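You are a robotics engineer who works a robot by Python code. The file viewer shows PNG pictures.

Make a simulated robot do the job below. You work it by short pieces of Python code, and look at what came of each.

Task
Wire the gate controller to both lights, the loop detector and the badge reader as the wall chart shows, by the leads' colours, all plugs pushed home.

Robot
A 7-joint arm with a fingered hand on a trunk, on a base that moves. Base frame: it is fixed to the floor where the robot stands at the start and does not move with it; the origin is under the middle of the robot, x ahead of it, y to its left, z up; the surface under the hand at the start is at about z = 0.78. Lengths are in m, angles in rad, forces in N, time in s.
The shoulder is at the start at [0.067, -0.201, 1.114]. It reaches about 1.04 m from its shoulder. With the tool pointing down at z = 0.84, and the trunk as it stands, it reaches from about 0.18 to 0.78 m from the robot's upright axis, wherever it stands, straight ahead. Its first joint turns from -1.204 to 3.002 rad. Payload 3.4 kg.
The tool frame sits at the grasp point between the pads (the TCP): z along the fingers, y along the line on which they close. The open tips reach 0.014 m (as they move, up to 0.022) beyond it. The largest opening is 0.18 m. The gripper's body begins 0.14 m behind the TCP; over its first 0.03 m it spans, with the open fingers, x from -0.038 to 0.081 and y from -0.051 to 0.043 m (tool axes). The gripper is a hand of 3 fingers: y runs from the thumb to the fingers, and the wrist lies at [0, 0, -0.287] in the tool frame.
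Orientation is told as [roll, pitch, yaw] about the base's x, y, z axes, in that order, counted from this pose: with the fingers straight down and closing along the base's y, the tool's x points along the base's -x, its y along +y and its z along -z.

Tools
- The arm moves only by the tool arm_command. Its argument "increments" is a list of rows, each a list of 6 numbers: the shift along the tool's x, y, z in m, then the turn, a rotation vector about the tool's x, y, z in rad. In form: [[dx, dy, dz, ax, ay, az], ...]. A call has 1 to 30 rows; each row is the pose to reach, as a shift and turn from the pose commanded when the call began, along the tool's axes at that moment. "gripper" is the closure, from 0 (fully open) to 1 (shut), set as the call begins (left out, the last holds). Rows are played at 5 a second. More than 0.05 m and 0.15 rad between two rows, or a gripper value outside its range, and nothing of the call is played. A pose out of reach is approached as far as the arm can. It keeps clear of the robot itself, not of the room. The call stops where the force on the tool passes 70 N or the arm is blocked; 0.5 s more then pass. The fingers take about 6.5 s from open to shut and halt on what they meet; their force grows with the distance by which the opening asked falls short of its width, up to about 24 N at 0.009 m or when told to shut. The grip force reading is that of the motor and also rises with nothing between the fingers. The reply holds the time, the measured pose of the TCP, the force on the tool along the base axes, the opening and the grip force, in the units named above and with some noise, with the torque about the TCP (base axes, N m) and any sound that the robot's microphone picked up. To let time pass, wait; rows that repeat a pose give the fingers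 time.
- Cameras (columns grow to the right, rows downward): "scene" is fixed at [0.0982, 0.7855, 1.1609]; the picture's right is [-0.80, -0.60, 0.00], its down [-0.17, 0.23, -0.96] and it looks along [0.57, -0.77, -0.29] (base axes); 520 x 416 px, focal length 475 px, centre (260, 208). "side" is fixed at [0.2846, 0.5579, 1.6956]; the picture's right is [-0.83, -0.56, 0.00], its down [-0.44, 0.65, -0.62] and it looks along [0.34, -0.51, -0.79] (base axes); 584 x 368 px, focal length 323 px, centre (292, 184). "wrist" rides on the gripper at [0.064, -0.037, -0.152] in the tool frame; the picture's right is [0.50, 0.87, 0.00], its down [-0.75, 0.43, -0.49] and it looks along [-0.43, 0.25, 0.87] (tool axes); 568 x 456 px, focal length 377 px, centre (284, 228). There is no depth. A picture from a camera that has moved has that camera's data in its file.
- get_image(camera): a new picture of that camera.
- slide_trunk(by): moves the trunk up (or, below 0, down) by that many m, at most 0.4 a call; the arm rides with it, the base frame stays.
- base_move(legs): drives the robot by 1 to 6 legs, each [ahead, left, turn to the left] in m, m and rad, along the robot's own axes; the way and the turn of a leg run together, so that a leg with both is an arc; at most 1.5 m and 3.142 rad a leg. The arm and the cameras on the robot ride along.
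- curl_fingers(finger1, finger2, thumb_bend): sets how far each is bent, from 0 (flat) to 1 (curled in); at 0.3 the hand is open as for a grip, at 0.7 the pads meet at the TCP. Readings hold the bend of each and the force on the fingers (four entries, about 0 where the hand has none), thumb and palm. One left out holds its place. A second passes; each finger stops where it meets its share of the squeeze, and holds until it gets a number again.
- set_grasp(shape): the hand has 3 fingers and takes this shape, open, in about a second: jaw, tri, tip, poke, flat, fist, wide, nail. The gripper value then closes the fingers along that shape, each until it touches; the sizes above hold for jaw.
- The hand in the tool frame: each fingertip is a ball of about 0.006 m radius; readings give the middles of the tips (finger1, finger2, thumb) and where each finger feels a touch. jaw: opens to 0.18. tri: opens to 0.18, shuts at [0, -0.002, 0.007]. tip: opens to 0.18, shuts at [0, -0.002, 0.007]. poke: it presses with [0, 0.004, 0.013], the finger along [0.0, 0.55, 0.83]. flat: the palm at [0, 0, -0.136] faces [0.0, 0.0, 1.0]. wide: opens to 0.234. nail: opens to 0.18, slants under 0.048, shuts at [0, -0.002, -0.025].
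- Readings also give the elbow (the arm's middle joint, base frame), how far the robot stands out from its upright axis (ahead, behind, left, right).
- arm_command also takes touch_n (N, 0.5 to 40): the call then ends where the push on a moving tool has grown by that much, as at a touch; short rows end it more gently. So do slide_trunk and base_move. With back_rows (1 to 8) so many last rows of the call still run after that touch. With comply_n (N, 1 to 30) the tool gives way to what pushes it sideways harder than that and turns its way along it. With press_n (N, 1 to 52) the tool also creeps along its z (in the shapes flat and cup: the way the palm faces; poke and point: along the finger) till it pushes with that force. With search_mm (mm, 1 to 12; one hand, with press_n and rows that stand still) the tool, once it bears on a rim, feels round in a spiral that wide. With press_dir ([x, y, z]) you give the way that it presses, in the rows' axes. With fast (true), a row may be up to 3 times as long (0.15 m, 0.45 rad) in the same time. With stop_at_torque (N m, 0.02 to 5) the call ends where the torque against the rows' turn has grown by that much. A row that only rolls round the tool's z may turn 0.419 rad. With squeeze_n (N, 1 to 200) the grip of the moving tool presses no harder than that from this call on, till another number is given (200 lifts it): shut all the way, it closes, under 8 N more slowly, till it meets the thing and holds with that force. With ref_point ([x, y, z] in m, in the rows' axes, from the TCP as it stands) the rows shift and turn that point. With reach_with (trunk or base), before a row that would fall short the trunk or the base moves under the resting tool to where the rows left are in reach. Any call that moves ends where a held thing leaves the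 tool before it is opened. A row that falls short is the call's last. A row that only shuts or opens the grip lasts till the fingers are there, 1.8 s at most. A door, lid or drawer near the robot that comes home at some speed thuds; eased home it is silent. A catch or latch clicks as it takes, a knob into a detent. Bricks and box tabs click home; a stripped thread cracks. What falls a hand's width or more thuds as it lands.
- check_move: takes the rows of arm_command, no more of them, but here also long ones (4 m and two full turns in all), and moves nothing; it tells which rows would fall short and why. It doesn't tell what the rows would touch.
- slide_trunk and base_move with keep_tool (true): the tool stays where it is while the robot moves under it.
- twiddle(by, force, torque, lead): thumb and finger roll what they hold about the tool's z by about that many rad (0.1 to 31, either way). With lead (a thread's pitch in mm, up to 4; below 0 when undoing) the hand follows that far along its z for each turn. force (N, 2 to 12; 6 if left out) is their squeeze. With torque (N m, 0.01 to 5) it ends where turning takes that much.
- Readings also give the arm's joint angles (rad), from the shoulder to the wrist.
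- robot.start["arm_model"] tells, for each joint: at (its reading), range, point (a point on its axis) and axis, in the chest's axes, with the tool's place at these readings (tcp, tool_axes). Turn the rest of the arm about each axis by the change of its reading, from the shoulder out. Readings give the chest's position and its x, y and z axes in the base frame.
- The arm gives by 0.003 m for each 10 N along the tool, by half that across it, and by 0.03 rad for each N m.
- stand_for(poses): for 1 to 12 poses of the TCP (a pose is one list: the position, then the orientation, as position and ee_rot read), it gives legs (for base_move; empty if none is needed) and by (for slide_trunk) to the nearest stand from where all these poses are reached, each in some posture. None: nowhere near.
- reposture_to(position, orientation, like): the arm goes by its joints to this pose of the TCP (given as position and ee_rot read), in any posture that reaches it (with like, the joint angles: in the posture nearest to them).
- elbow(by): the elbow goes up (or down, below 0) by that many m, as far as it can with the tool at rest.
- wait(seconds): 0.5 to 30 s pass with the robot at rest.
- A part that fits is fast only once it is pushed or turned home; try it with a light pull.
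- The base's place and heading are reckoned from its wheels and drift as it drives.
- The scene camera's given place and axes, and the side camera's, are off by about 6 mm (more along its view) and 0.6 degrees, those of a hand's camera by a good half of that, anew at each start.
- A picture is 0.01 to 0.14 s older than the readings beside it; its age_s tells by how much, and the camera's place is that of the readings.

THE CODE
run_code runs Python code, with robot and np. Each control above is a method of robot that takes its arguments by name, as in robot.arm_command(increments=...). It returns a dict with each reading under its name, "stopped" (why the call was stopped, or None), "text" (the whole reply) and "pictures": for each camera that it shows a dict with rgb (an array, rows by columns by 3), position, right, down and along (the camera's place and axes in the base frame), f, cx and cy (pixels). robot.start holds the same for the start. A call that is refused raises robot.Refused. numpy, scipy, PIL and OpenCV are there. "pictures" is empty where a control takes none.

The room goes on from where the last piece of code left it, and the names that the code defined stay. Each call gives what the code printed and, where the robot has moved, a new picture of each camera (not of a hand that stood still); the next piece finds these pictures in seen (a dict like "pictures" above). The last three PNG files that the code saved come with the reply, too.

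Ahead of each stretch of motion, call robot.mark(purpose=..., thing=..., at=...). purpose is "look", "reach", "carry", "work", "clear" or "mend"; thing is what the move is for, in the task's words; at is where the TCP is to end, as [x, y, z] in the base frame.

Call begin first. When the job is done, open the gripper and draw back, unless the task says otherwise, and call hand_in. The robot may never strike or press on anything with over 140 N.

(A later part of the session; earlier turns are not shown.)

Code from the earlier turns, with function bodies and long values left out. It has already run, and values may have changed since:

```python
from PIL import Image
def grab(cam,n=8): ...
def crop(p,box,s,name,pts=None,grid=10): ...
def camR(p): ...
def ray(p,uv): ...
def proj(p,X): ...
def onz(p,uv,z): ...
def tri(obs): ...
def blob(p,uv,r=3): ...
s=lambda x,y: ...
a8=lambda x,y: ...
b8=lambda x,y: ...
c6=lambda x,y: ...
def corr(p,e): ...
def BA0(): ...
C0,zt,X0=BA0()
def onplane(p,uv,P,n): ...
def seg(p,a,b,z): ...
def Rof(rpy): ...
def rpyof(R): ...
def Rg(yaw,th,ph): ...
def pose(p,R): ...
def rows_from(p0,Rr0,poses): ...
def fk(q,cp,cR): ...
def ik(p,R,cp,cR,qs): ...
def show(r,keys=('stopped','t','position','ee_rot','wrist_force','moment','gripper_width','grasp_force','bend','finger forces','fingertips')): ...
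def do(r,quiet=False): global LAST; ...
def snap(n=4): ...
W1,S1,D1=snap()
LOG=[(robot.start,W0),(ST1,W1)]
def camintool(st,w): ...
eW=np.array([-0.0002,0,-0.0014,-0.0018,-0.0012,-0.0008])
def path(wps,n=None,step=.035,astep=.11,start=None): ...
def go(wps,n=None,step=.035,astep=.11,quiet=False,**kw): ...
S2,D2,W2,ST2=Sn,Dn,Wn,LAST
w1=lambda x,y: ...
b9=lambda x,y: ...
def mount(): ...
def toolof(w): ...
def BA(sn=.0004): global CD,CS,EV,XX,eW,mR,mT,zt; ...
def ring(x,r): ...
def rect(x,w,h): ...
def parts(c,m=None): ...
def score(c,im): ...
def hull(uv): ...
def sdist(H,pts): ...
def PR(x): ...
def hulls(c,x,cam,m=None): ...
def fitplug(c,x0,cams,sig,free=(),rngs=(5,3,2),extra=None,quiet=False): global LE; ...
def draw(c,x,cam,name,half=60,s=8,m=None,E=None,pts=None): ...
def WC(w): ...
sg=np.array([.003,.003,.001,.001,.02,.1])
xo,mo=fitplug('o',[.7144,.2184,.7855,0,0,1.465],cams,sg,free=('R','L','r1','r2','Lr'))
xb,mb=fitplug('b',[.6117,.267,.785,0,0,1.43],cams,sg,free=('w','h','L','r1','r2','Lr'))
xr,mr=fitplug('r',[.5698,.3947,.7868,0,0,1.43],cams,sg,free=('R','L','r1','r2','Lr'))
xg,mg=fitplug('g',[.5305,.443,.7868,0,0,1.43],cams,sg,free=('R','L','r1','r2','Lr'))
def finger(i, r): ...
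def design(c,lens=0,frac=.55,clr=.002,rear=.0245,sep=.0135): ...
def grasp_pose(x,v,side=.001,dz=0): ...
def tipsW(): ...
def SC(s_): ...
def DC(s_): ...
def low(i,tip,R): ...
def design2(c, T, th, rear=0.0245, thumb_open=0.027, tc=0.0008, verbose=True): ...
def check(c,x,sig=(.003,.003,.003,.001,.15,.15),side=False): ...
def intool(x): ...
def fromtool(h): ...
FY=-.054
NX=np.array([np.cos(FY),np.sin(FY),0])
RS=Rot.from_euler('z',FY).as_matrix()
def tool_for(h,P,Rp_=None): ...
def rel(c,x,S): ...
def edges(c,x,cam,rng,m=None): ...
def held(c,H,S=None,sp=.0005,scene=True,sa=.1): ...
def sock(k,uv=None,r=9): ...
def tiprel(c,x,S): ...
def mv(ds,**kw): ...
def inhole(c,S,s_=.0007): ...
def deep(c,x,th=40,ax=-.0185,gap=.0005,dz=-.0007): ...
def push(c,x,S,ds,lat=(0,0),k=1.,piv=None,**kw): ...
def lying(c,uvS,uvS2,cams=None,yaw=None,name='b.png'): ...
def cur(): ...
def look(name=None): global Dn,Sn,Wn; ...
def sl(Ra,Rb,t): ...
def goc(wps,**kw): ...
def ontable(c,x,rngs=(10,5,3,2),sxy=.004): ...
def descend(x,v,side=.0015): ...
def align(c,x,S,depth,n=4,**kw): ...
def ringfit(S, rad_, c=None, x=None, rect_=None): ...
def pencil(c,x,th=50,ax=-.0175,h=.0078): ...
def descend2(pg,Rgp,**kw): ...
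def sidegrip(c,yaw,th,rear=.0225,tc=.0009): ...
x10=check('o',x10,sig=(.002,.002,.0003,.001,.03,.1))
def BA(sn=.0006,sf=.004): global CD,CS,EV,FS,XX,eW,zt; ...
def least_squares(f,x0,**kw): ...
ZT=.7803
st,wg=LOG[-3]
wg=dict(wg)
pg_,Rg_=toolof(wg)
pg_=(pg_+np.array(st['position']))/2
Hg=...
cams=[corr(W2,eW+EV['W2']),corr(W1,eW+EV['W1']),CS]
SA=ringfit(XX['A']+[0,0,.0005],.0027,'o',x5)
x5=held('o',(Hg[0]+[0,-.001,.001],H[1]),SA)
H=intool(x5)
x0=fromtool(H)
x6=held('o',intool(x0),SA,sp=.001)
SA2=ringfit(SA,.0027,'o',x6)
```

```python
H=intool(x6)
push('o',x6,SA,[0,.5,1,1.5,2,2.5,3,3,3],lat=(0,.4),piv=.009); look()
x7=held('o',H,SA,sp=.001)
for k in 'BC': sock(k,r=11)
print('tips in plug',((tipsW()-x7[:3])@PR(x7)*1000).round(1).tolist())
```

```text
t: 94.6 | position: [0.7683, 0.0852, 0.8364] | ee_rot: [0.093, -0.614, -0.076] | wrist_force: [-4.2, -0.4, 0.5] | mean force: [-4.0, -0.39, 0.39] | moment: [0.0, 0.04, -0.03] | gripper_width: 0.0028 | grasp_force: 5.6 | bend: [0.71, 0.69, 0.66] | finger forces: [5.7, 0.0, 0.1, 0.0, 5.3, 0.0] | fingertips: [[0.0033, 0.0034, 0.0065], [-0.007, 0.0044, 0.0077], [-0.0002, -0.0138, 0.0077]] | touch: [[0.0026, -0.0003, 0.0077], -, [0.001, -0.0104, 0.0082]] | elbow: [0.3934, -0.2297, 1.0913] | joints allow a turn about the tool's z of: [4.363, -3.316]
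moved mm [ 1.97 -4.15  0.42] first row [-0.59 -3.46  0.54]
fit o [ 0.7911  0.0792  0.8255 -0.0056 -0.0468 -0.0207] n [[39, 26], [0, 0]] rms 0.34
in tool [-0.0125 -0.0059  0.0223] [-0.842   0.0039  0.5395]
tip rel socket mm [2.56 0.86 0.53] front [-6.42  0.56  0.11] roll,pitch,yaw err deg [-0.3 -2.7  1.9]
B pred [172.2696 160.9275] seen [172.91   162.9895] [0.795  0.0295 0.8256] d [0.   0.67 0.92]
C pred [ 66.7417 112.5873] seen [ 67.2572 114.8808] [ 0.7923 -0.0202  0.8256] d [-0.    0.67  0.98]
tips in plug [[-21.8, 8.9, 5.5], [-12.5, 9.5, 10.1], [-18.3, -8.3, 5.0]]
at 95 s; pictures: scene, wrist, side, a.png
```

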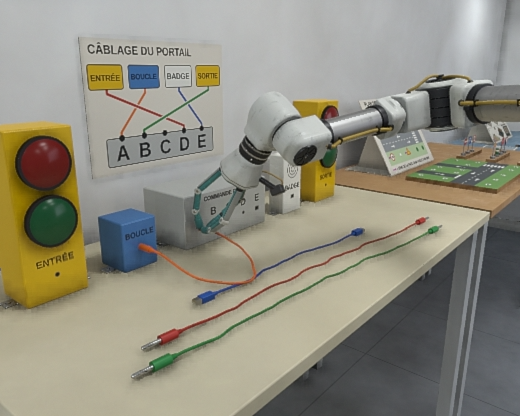

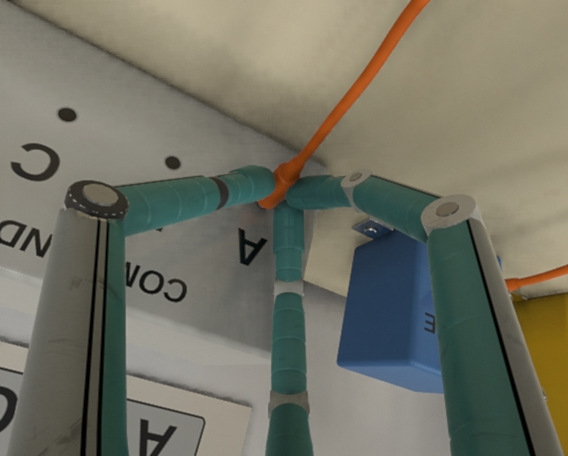

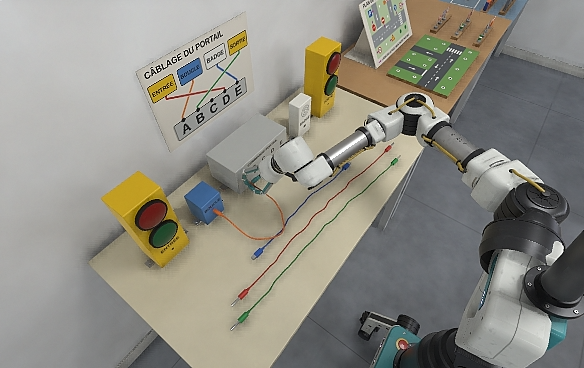

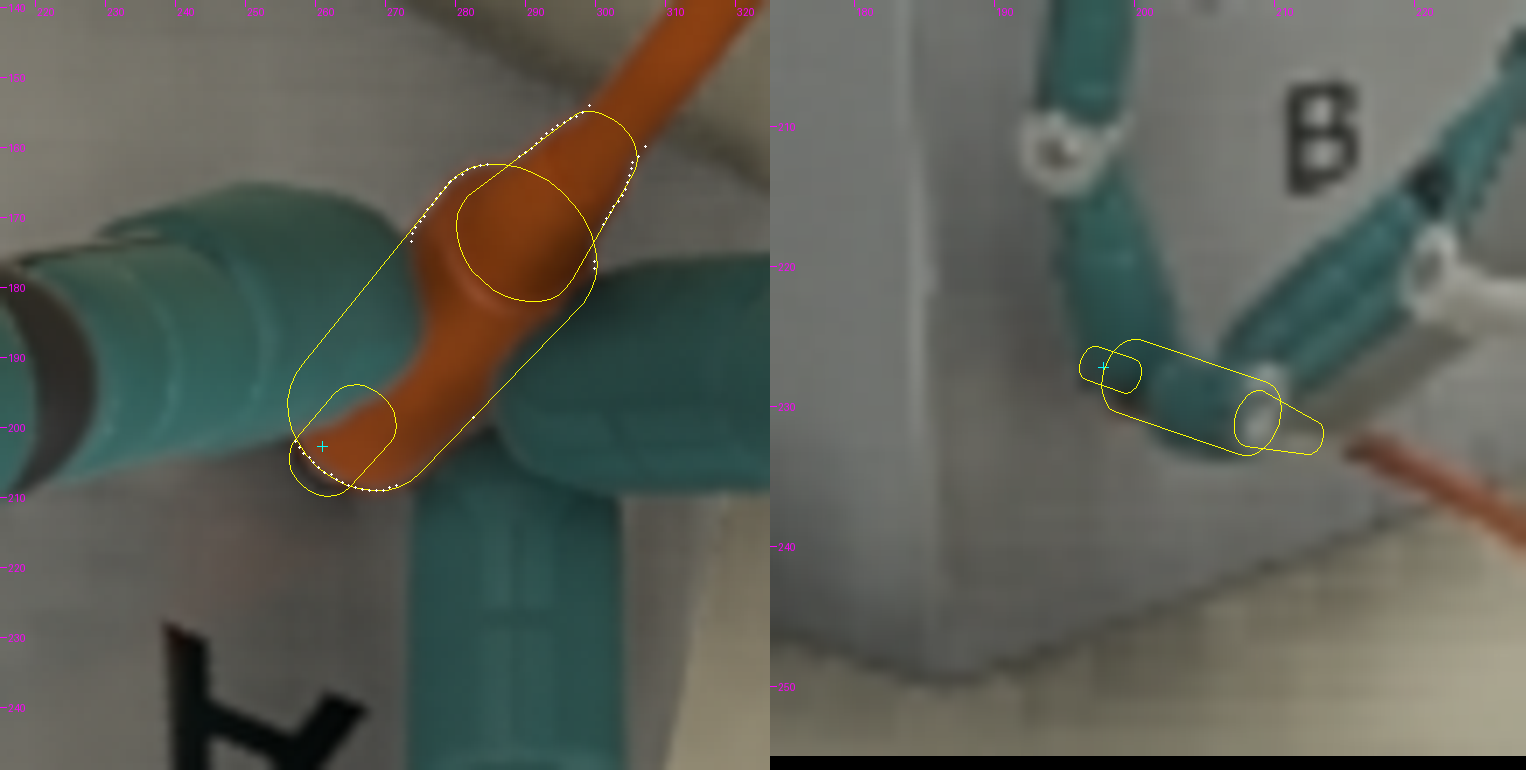

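```python
H=intool(x7)
mv([[a,.3,0] for a in (.7,1.4,2,2.6,3.2,3.2,3.2)]); look()
x8=held('o',H,SA,sp=.001)
for k in 'BC': sock(k,r=11)
print('tips in plug',((tipsW()-x8[:3])@PR(x8)*1000).round(1).tolist())
```

```text
t: 95.7 | position: [0.7735, 0.0844, 0.8362] | ee_rot: [0.093, -0.614, -0.076] | wrist_force: [-0.1, -0.1, -0.7] | moment: [0.02, -0.01, -0.01] | gripper_width: 0.0001 | grasp_force: 0.2 | bend: [0.71, 0.69, 0.67] | finger forces: [0.0, 0.0, 0.1, 0.1, 0.0, 0.1] | fingertips: [[0.0032, 0.0006, 0.0053], [-0.0071, 0.0054, 0.0081], [0.001, -0.0094, 0.0063]] | elbow: [0.395, -0.2294, 1.0911] | joints allow a turn about the tool's z of: [4.363, -3.316] | stopped in row 5: the held thing left the tool; the commanded pose is now the measured one
moved mm [ 5.18 -0.14 -0.88] rot deg [0.03 0.04 0.03]
fit o [ 0.7962  0.0788  0.8246 -0.005  -0.0461 -0.0201] n [[0, 0], [0, 0]] rms 0.0
in tool [-0.0125 -0.0059  0.0223] [-0.842   0.0039  0.5395]
tip rel socket mm [ 7.74  0.75 -0.38] front [-1.25  0.44 -0.79] roll,pitch,yaw err deg [-0.3 -2.6  1.9]
B pred [173.8524 157.5297] seen [172.6773 159.6986] [0.7949 0.0287 0.826 ] d [ 0.   -0.08  1.37]
C pred [ 65.4164 107.4981] seen [ 64.2185 110.063 ] [ 0.7923 -0.0208  0.8261] d [-0.    0.16  1.44]
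tips in plug [[-22.4, 6.1, 6.3], [-12.2, 10.5, 9.9], [-20.0, -3.9, 5.8]]
at 96 s; pictures: scene, wrist, side, a.png
```

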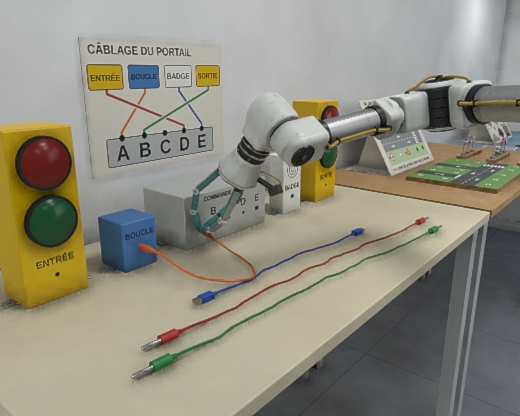

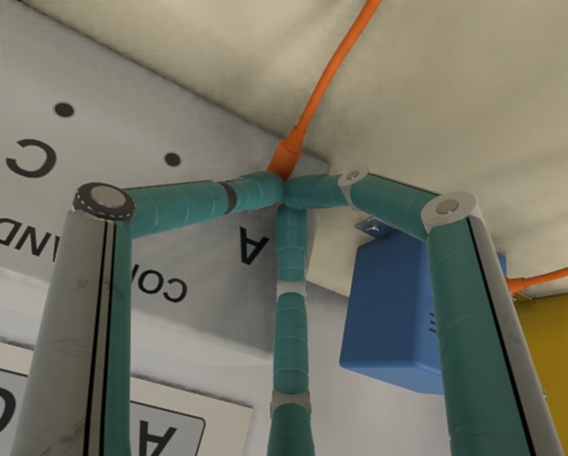

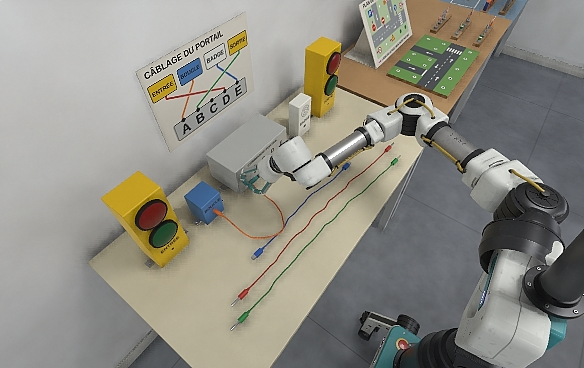

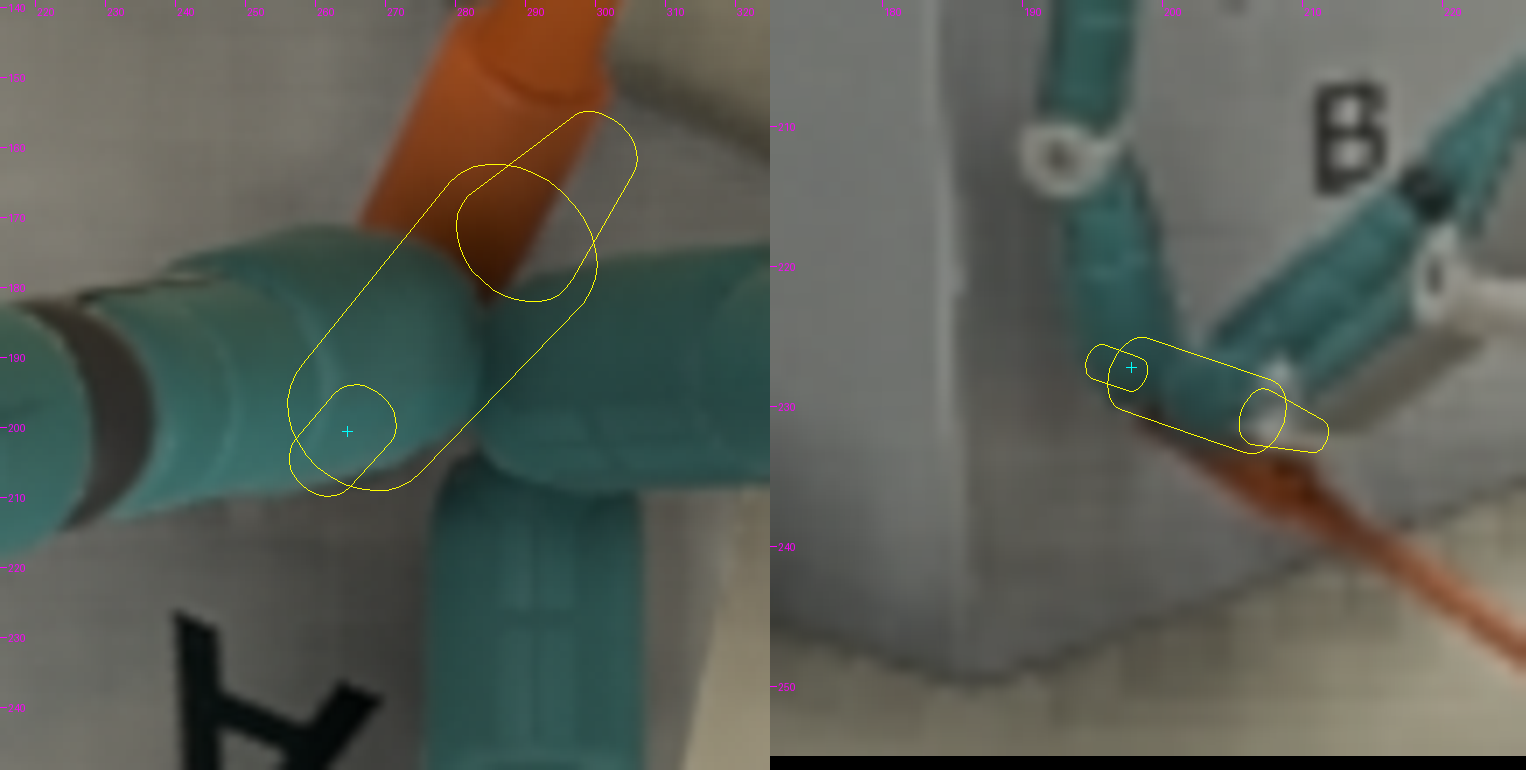

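```python
robot.mark(purpose='mend',thing='orange plug into A',at=[.768,.088,.824])
do(robot.curl_fingers(finger1=.703,finger2=.705,thumb_bend=.615)); look()
def hang(c,x,S,rngs=(8,5,3,2),s_=.0007):
    x,_=fitplug(c,x,[WC(Wn),SC(Sn)],np.array([.003,.004,.004,.001 if c!='b' else .1,.2,.2]),extra=inhole(c,S,s_),rngs=rngs)
    a=draw(c,x,WC(Wn),None,E=LE[0],pts=[S],half=55,s=7); b=draw(c,x,SC(Sn),None,half=27,s=14,pts=tipsW())
    im=Image.new('RGB',(a.width+b.width,a.height)); im.paste(a,(0,0)); im.paste(b,(a.width,0)); im.save('a.png'); rel(c,x,S)
    print('tips in plug',((tipsW()-x[:3])@PR(x)*1000).round(1).tolist()); return x
dS=np.mean([sock(k,r=11)[0]-XX[k] for k in 'BC'],0); SA=XX['A']+dS
x9=hang('o',np.r_[SA-NX*.006+[0,0,-.0018],0,-.27,FY],SA)
```

```text
t: 96.6 | position: [0.7735, 0.0841, 0.8365] | ee_rot: [0.093, -0.617, -0.074] | wrist_force: [0.4, 0.2, 0.7] | mean force: [-0.01, -0.11, -0.27] | moment: [-0.04, -0.01, 0.02] | gripper_width: 0.0155 | grasp_force: 0.0 | bend: [0.7, 0.7, 0.61] | finger forces: [0.0, 0.0, 0.1, 0.0, 0.0, 0.0] | fingertips: [[0.0064, 0.0032, 0.0075], [-0.0062, 0.0039, 0.0077], [0.0005, -0.0277, 0.0066]] | elbow: [0.395, -0.2294, 1.0911]
B pred [174.6499 157.078 ] seen [173.4228 161.8133] [0.7949 0.0292 0.8273] d [0.   0.38 2.68]
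C pred [ 66.3796 107.005 ] seen [ 65.1512 109.5093] [ 0.7923 -0.0208  0.8261] d [0.   0.14 1.42]
fit o [ 0.7913  0.0775  0.8225  0.     -0.4481  0.0638] n [[122, 43], [2, 7]] rms 0.34
tip rel socket mm [ 1.92 -0.76 -0.34] front [-6.13 -1.71 -4.24] roll,pitch,yaw err deg [  0.  -25.7   6.7]
tips in plug [[-14.4, 11.6, 11.7], [-2.0, 10.9, 13.7], [-12.2, -19.8, 12.6]]
at 97 s; pictures: scene, wrist, side, a.png
```

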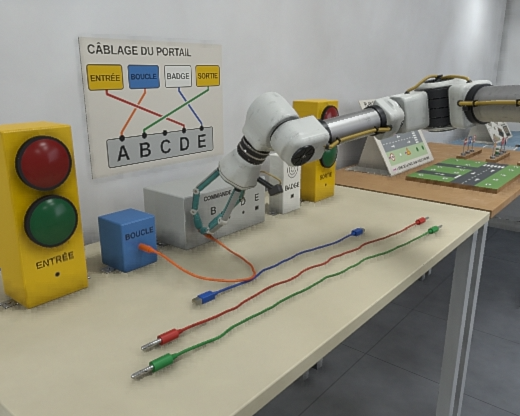

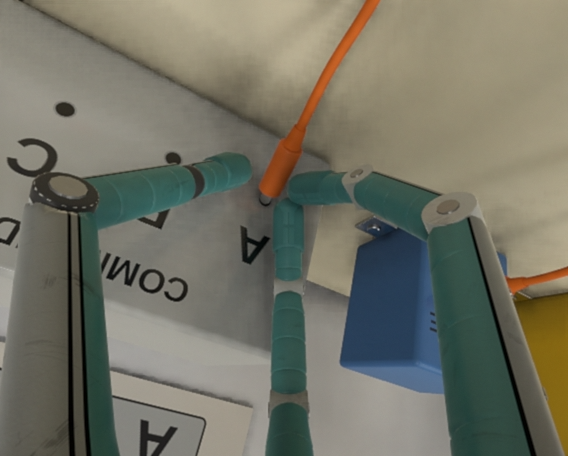

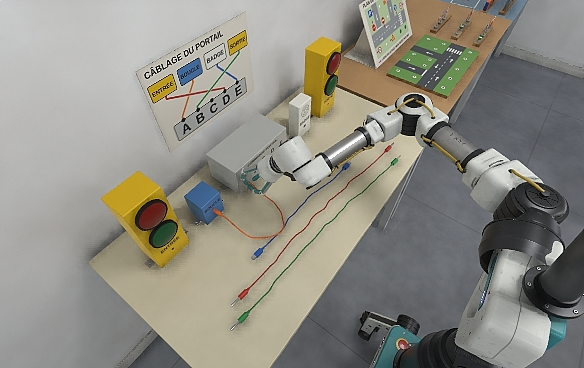

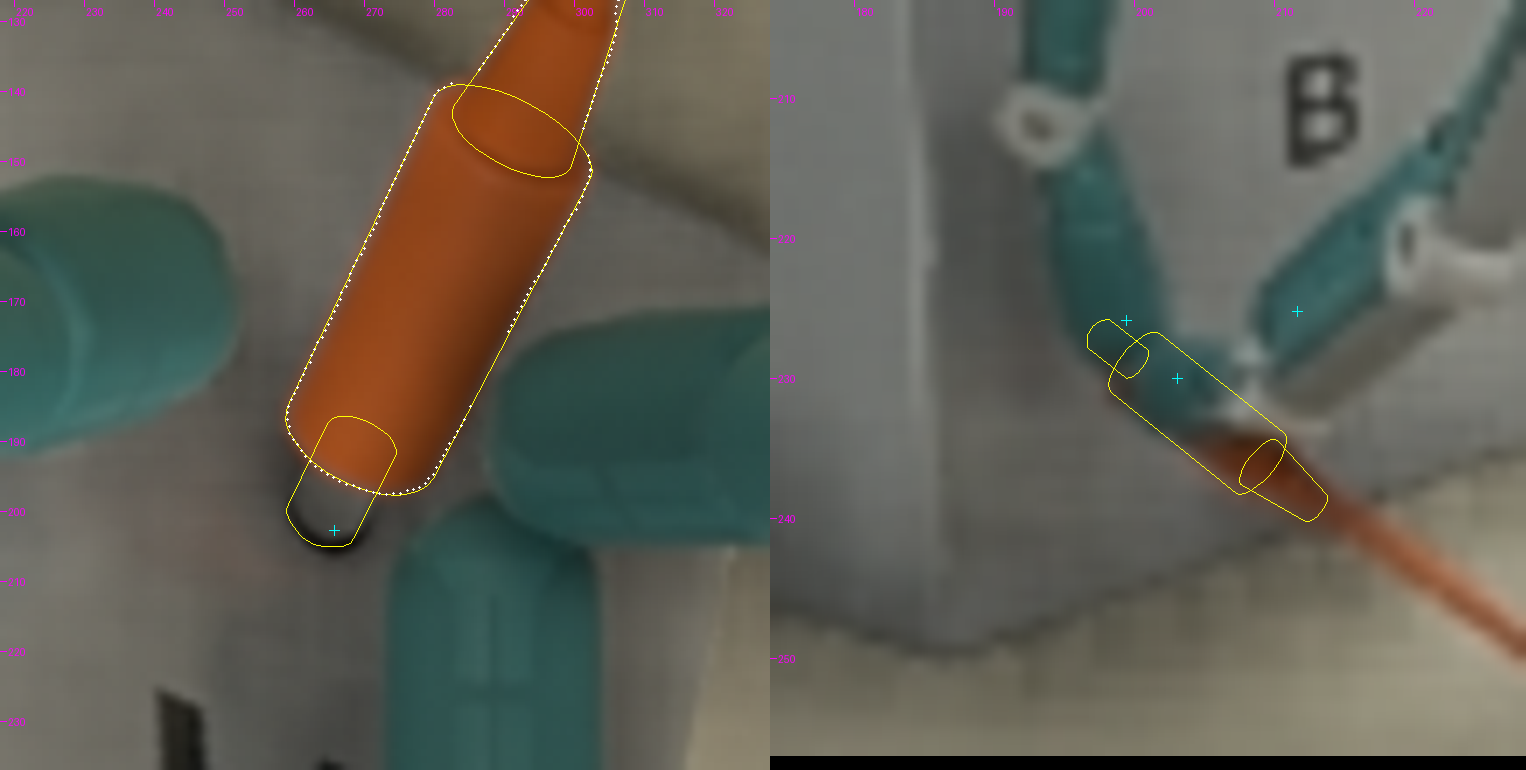

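```python
pg,Rgp=deep('o',x9,th=36,gap=.0025,dz=0,ax=-.0185); p,R=cur(); print((pg-p)@RS,pg+Rgp@mT)
goc([((p+pg)/2+RS@[-.001,.002,.001],sl(R,Rgp,.5)),(pg,Rgp)],n=8); look()
x10=hang('o',x9,SA,s_=.0015)
```

```text
[-0.0057  0.0029 -0.0185] [0.6066 0.0398 0.8332]
t: 98.6 | position: [0.7671, 0.0878, 0.8161] | ee_rot: [0.001, -1.073, 0.066] | wrist_force: [0.4, 0.4, -0.2] | moment: [0.03, 0.0, -0.02] | gripper_width: 0.0153 | grasp_force: 0.0 | bend: [0.7, 0.7, 0.61] | finger forces: [0.1, 0.1, 0.1, 0.0, 0.0, 0.0] | fingertips: [[0.0064, 0.0032, 0.0075], [-0.0062, 0.0039, 0.0077], [0.0005, -0.0277, 0.0066]] | elbow: [0.3638, -0.2509, 1.0197] | joints allow a turn about the tool's z of: [4.538, -3.665]
fit o [ 0.7895  0.0781  0.8215  0.     -0.376   0.0777] n [[105, 17], [4, 4]] rms 0.36
tip rel socket mm [ 0.37 -0.16 -1.94] front [-7.93 -1.26 -5.24] roll,pitch,yaw err deg [  0.  -21.5   7.5]
tips in plug [[-21.6, 15.0, -6.4], [-11.8, 15.6, 1.6], [-17.9, -16.0, -1.7]]
at 99 s; pictures: scene, wrist, side, a.png
```

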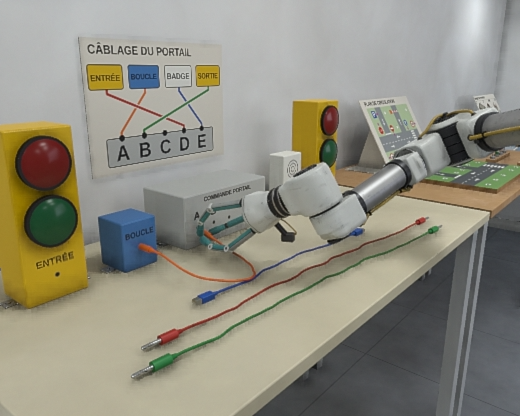

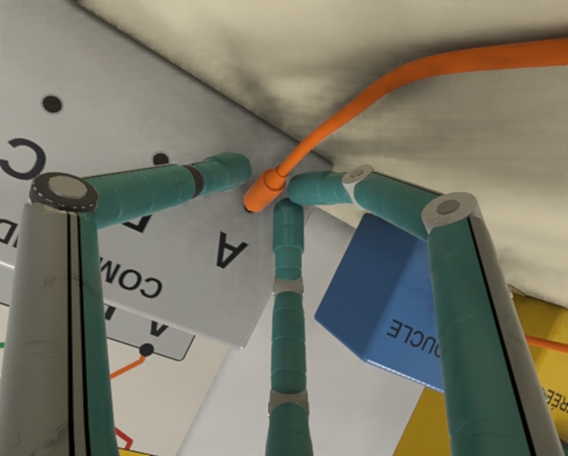

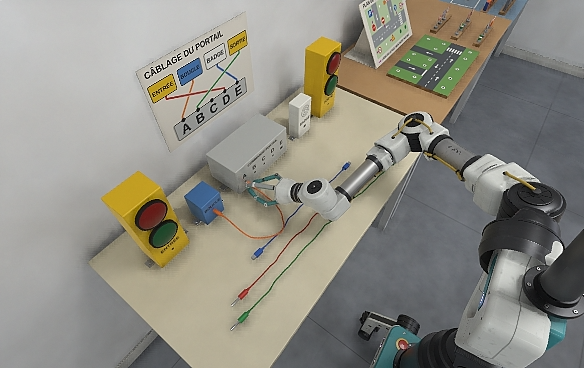

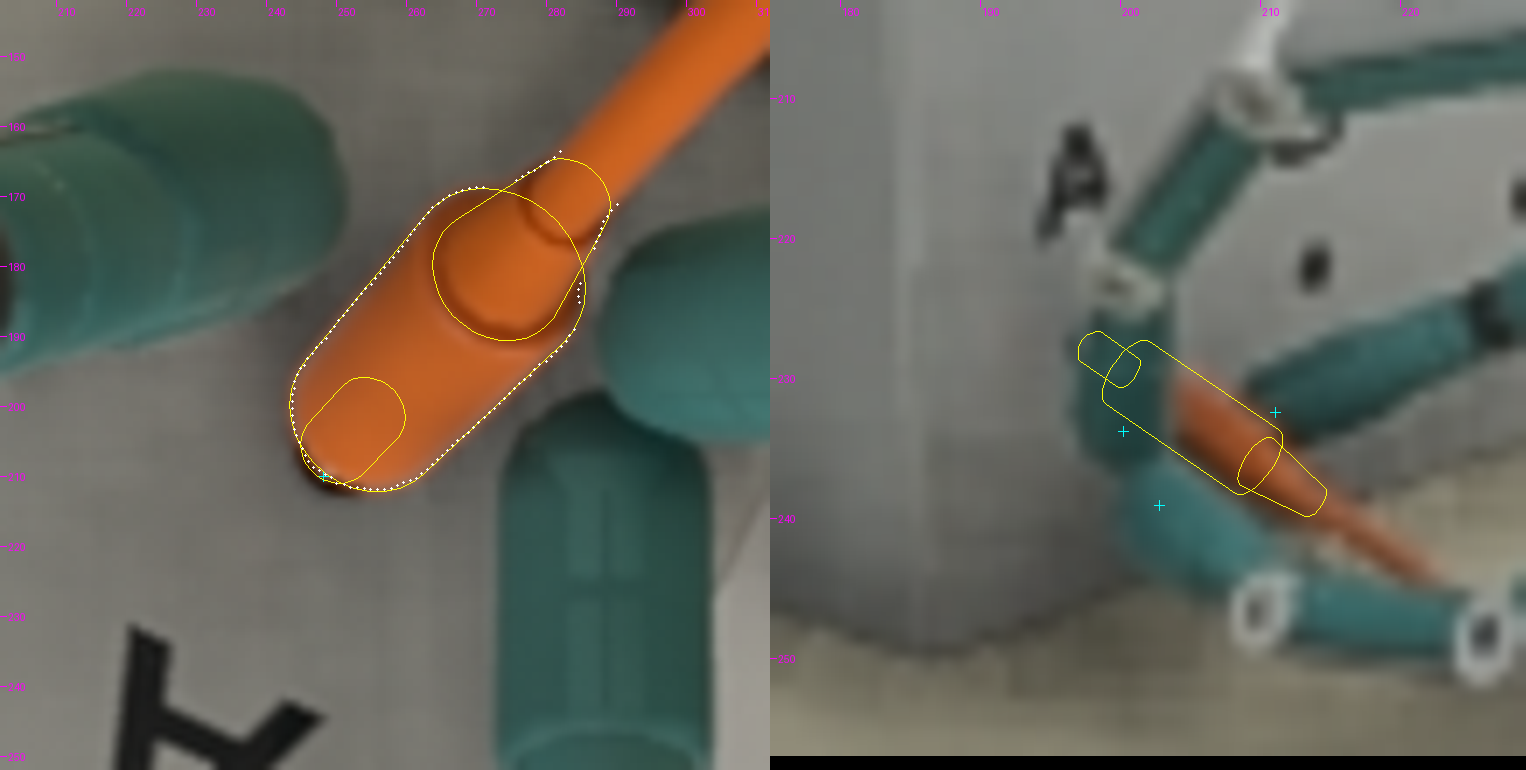

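```python
p,R=cur(); go([(p+PR(x10)@[-.0008,-.0022,.0006],R)],n=2,squeeze_n=18)
do(robot.curl_fingers(finger1=.73,finger2=.725,thumb_bend=.78)); look()
x11=held('o',(np.array([-.0135,-.0076,.0145]),intool(x10)[1]),SA,sp=.0015)
x11=held('o',intool(x11),SA,sp=.0015)
print('tips in plug',((tipsW()-x11[:3])@PR(x11)*1000).round(1).tolist()); sock('C',r=12)
```

```text
t: 99.4 | position: [0.7664, 0.0848, 0.8182] | ee_rot: [0.003, -1.073, 0.064] | wrist_force: [0.1, 0.2, 0.1] | moment: [-0.01, -0.01, 0.0] | gripper_width: 0.0153 | grasp_force: 0.0 | bend: [0.7, 0.7, 0.61] | finger forces: [0.0, 0.0, 0.0, 0.0, 0.0, 0.1] | fingertips: [[0.0064, 0.0032, 0.0075], [-0.0062, 0.0039, 0.0077], [0.0005, -0.0277, 0.0066]] | elbow: [0.3622, -0.2548, 1.0196] | joints allow a turn about the tool's z of: [4.538, -3.665]
t: 100.7 | position: [0.7665, 0.0845, 0.8184] | ee_rot: [0.003, -1.076, 0.065] | wrist_force: [0.4, -0.6, 0.0] | mean force: [-0.19, -0.41, -0.01] | moment: [-0.02, -0.01, -0.01] | gripper_width: 0.0048 | grasp_force: 16.4 | bend: [0.7, 0.7, 0.65] | finger forces: [10.1, 8.2, 0.0, 0.1, 13.5, 0.0] | fingertips: [[0.0038, 0.0057, 0.0054], [-0.0052, 0.004, 0.0063], [-0.0002, -0.0134, 0.0052]] | touch: [[0.0021, 0.0024, 0.005], [-0.002, 0.0015, 0.0055], [0.0002, -0.0109, 0.0045]] | elbow: [0.3622, -0.2548, 1.0196]
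fit o [ 0.7871  0.0781  0.8229  0.     -0.3524 -0.0516] n [[44, 9], [2, 2]] rms 0.35
in tool [-0.0138 -0.0079  0.0159] [-0.7463 -0.1105  0.6564]
tip rel socket mm [-1.85 -1.39 -0.7 ] front [-10.3   -1.41  -3.8 ] roll,pitch,yaw err deg [  0.  -20.2   0.1]
fit o [ 0.7877  0.0782  0.8229  0.     -0.3587 -0.0556] n [[44, 9], [1, 2]] rms 0.25
in tool [-0.014  -0.0078  0.0164] [-0.7502 -0.1139  0.6513]
tip rel socket mm [-1.33 -1.26 -0.64] front [-9.75 -1.25 -3.8 ] roll,pitch,yaw err deg [  0.  -20.6  -0.1]
tips in plug [[-22.1, 11.2, -2.9], [-14.5, 10.1, 2.3], [-17.0, -7.6, -1.0]]
C pred [ 60.773  104.7197] seen [ 59.8413 107.5419] [ 0.7923 -0.0207  0.8259] d [0.   0.18 1.28]
at 101 s; pictures: scene, wrist, side, a.png
```

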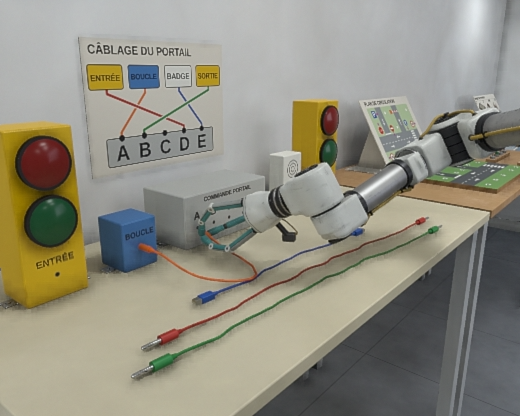

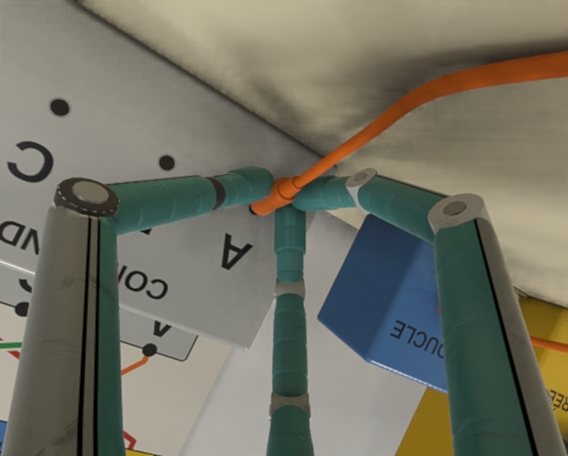

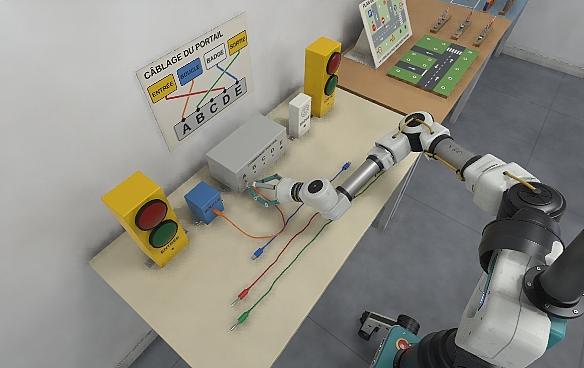

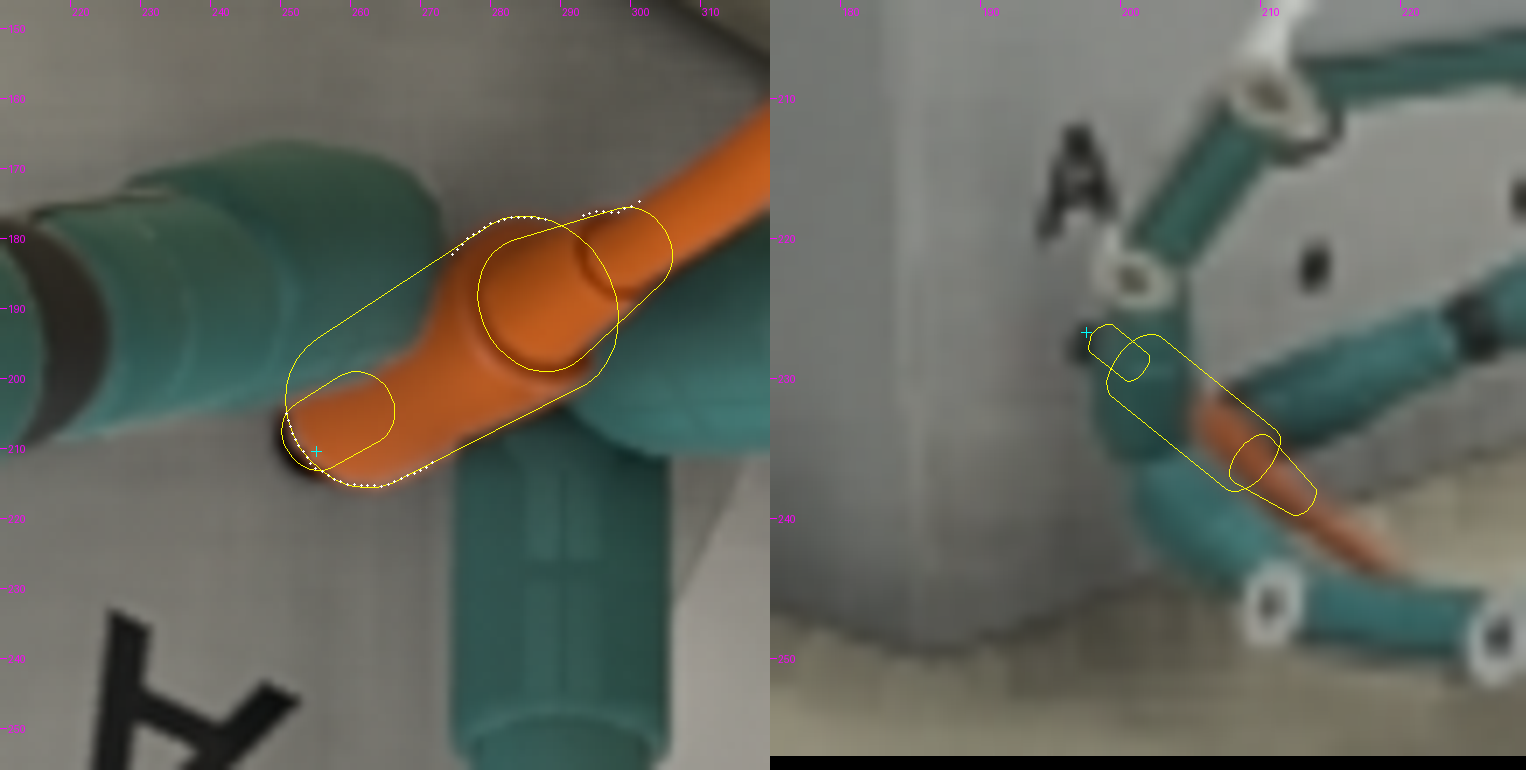

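```python
H=intool(x11); tip=x11[:3]+PR(x11)[:,0]*.009
robot.mark(purpose='work',thing='orange plug into A',at=[.777,.087,.828])
align('o',x11,tip+[0,0,.0003],0,n=5); look()
SA=XX['A']+sock('C',r=12)[0]-XX['C']
x12=held('o',H,SA); crop(Wn,(235,150,315,230),10,'b.png'); sock('B',r=11)
```

```text
t: 102.3 | position: [0.7649, 0.0857, 0.8285] | ee_rot: [0.057, -0.73, 0.02] | wrist_force: [0.9, -1.5, 0.5] | moment: [-0.02, 0.01, -0.08] | gripper_width: 0.0048 | grasp_force: 16.0 | bend: [0.7, 0.7, 0.65] | finger forces: [9.8, 8.4, 0.0, 0.1, 14.2, 0.0] | fingertips: [[0.0038, 0.0057, 0.0054], [-0.0045, 0.0042, 0.0047], [0.0003, -0.0151, 0.0055]] | touch: [[0.0026, 0.0018, 0.0052], [-0.0027, 0.0002, 0.0068], [0.0004, -0.0116, 0.0046]] | elbow: [0.3834, -0.2431, 1.0799] | joints allow a turn about the tool's z of: [4.538, -3.316]
C pred [ 56.5982 105.9194] seen [ 57.5165 107.15  ] [ 0.7923 -0.0204  0.8249] d [0.   0.54 0.32]
fit o [ 0.7869  0.079   0.8259  0.0011 -0.0313 -0.0726] n [[45, 10], [2, 1]] rms 0.21
in tool [-0.0143 -0.0083  0.0161] [-0.7627 -0.1278  0.634 ]
tip rel socket mm [-1.62 -0.9   1.24] front [-10.62  -0.74   0.96] roll,pitch,yaw err deg [ 0.1 -1.8 -1.1]
B pred [164.3491 161.5811] seen [165.2257 162.5999] [0.7949 0.0294 0.8249] d [0.   0.56 0.26]
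at 102 s; pictures: scene, wrist, side, a.png, b.png
```

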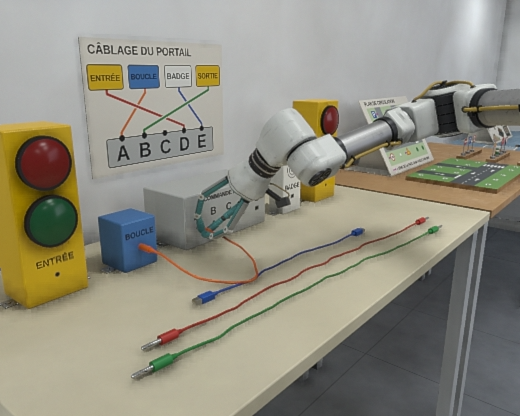

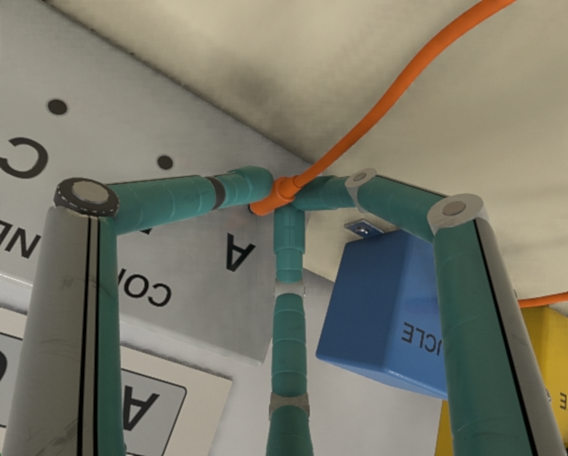

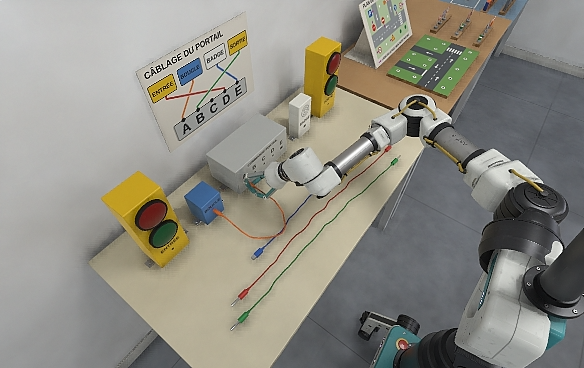

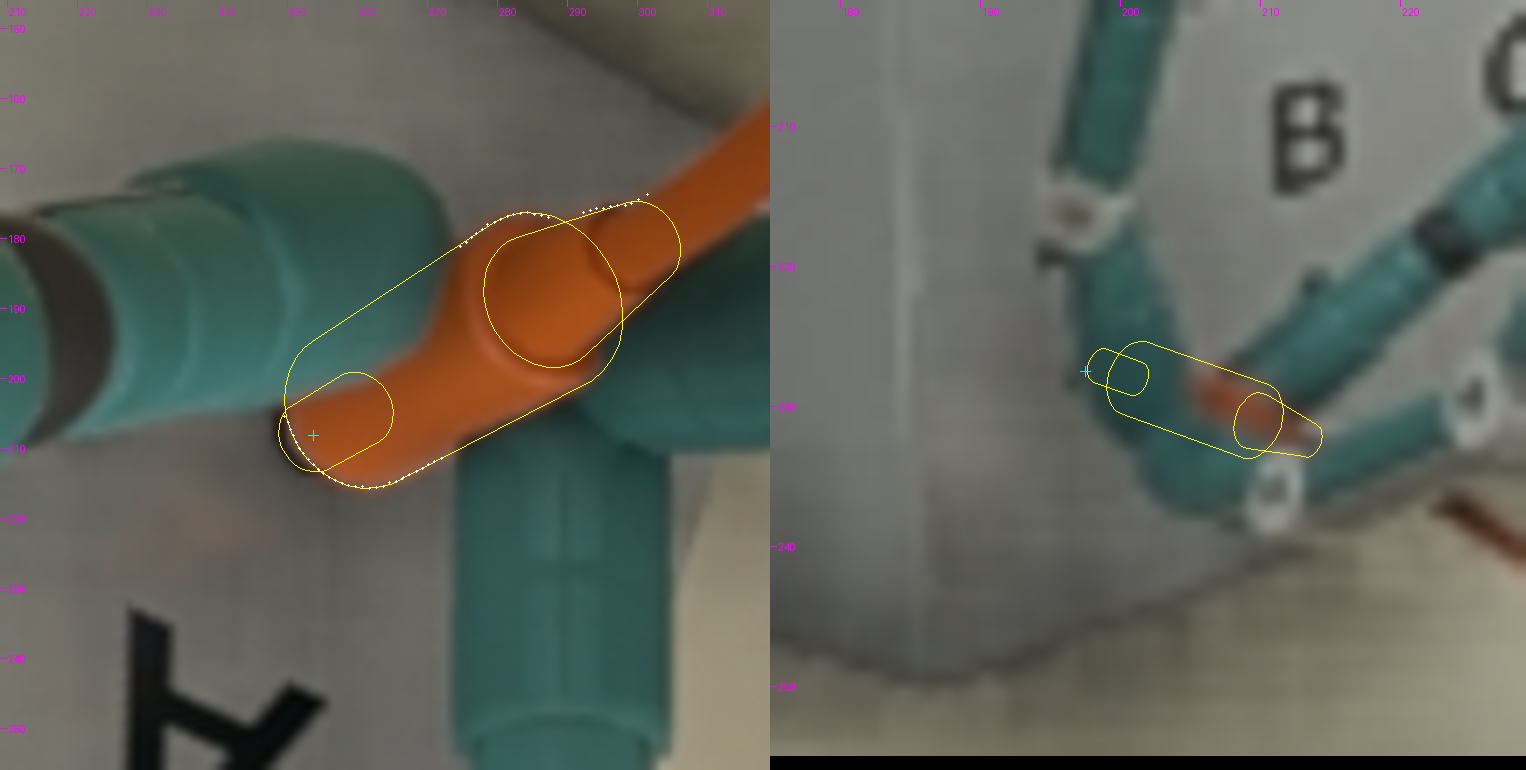

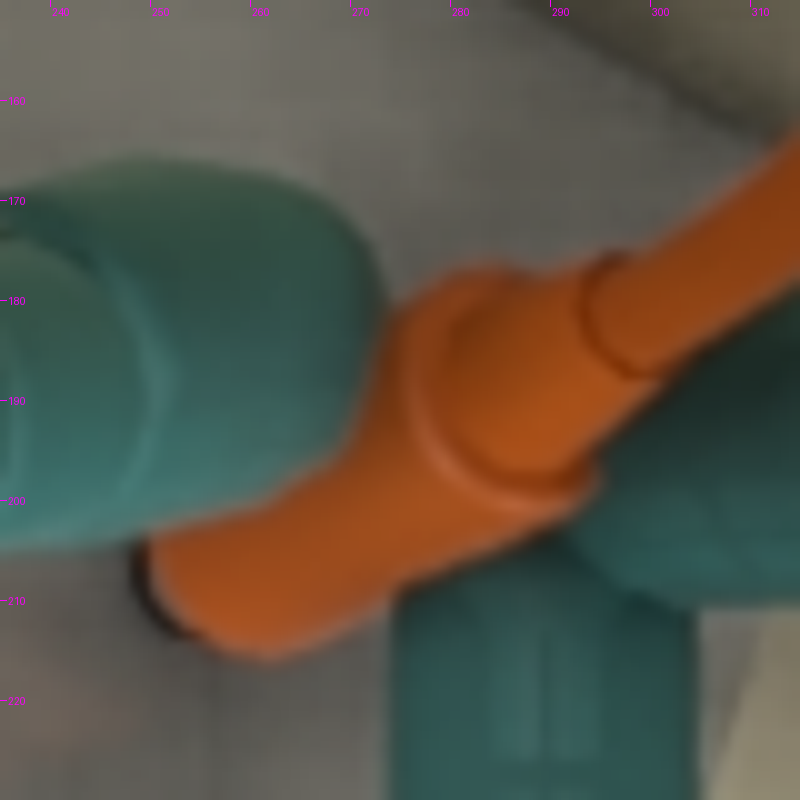

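```python
H=intool(x12)
r=push('o',x12,SA,[.5,1.5,2.5,3.5,4.5,5.5,6.5,7.5],lat=(.2,-.6),k=.7,piv=.009,touch_n=8); look()
x13=held('o',H,SA)
if not r['stopped'] and tiprel('o',x13,SA)[0]>.002:
    H=intool(x13); mv([[a,0,0] for a in (1.5,3,4.5,6,7,8,9,9.5,9.5,9.5)]); look(); x13=held('o',H,SA)
```

```text
t: 104.3 | position: [0.7697, 0.0857, 0.828] | ee_rot: [0.059, -0.704, 0.028] | wrist_force: [-6.8, -0.7, 0.6] | moment: [0.0, 0.03, -0.06] | gripper_width: 0.0046 | grasp_force: 17.0 | bend: [0.7, 0.7, 0.64] | finger forces: [10.1, 9.3, 0.1, 0.0, 15.2, 0.1] | fingertips: [[0.0038, 0.0057, 0.0054], [-0.0045, 0.0042, 0.0047], [0.0003, -0.0151, 0.0055]] | touch: [[0.0026, 0.0012, 0.005], [-0.0033, 0.0005, 0.0064], [0.0005, -0.0115, 0.0057]] | elbow: [0.3878, -0.2432, 1.0844] | joints allow a turn about the tool's z of: [4.538, -3.316]
moved mm [ 4.3  -0.48 -0.59] first row [-0.01 -0.21  0.08]
fit o [ 0.7908  0.0787  0.8252  0.0003 -0.0516 -0.0602] n [[46, 11], [2, 0]] rms 0.27
in tool [-0.0143 -0.0081  0.0156] [-0.7914 -0.1241  0.5985]
tip rel socket mm [ 2.34 -0.87  0.7 ] front [-6.65 -0.82  0.24] roll,pitch,yaw err deg [ 0.  -3.  -0.4]
t: 106.4 | position: [0.7767, 0.0848, 0.8289] | ee_rot: [0.056, -0.702, 0.03] | wrist_force: [-15.3, -2.2, 1.6] | mean force: [-13.91, -2.11, 1.63] | moment: [-0.04, 0.02, -0.12] | gripper_width: 0.0047 | grasp_force: 18.0 | bend: [0.7, 0.71, 0.64] | finger forces: [9.4, 10.0, 0.0, 0.1, 16.3, 0.0] | fingertips: [[0.0047, 0.0042, 0.0062], [-0.0044, 0.0047, 0.0052], [0.0003, -0.0151, 0.0055]] | touch: [[0.0035, 0.0022, 0.0046], [-0.0016, 0.0008, 0.0052], [0.0007, -0.0104, 0.0046]] | elbow: [0.389, -0.2393, 1.0821] | joints allow a turn about the tool's z of: [4.538, -3.316] | heard: snap
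moved mm [ 7.18 -0.19  0.44] rot deg [-0.16  0.11 -0.08]
fit o [ 0.7976  0.0785  0.8258 -0.0027 -0.083  -0.0465] n [[45, 13], [2, 1]] rms 0.23
in tool [-0.0141 -0.0076  0.0153] [-0.812  -0.1077  0.5736]
tip rel socket mm [ 9.04 -0.58  1.55] front [ 0.08 -0.65  0.8 ] roll,pitch,yaw err deg [-0.2 -4.8  0.4]
at 106 s; pictures: scene, wrist, side, a.png
```

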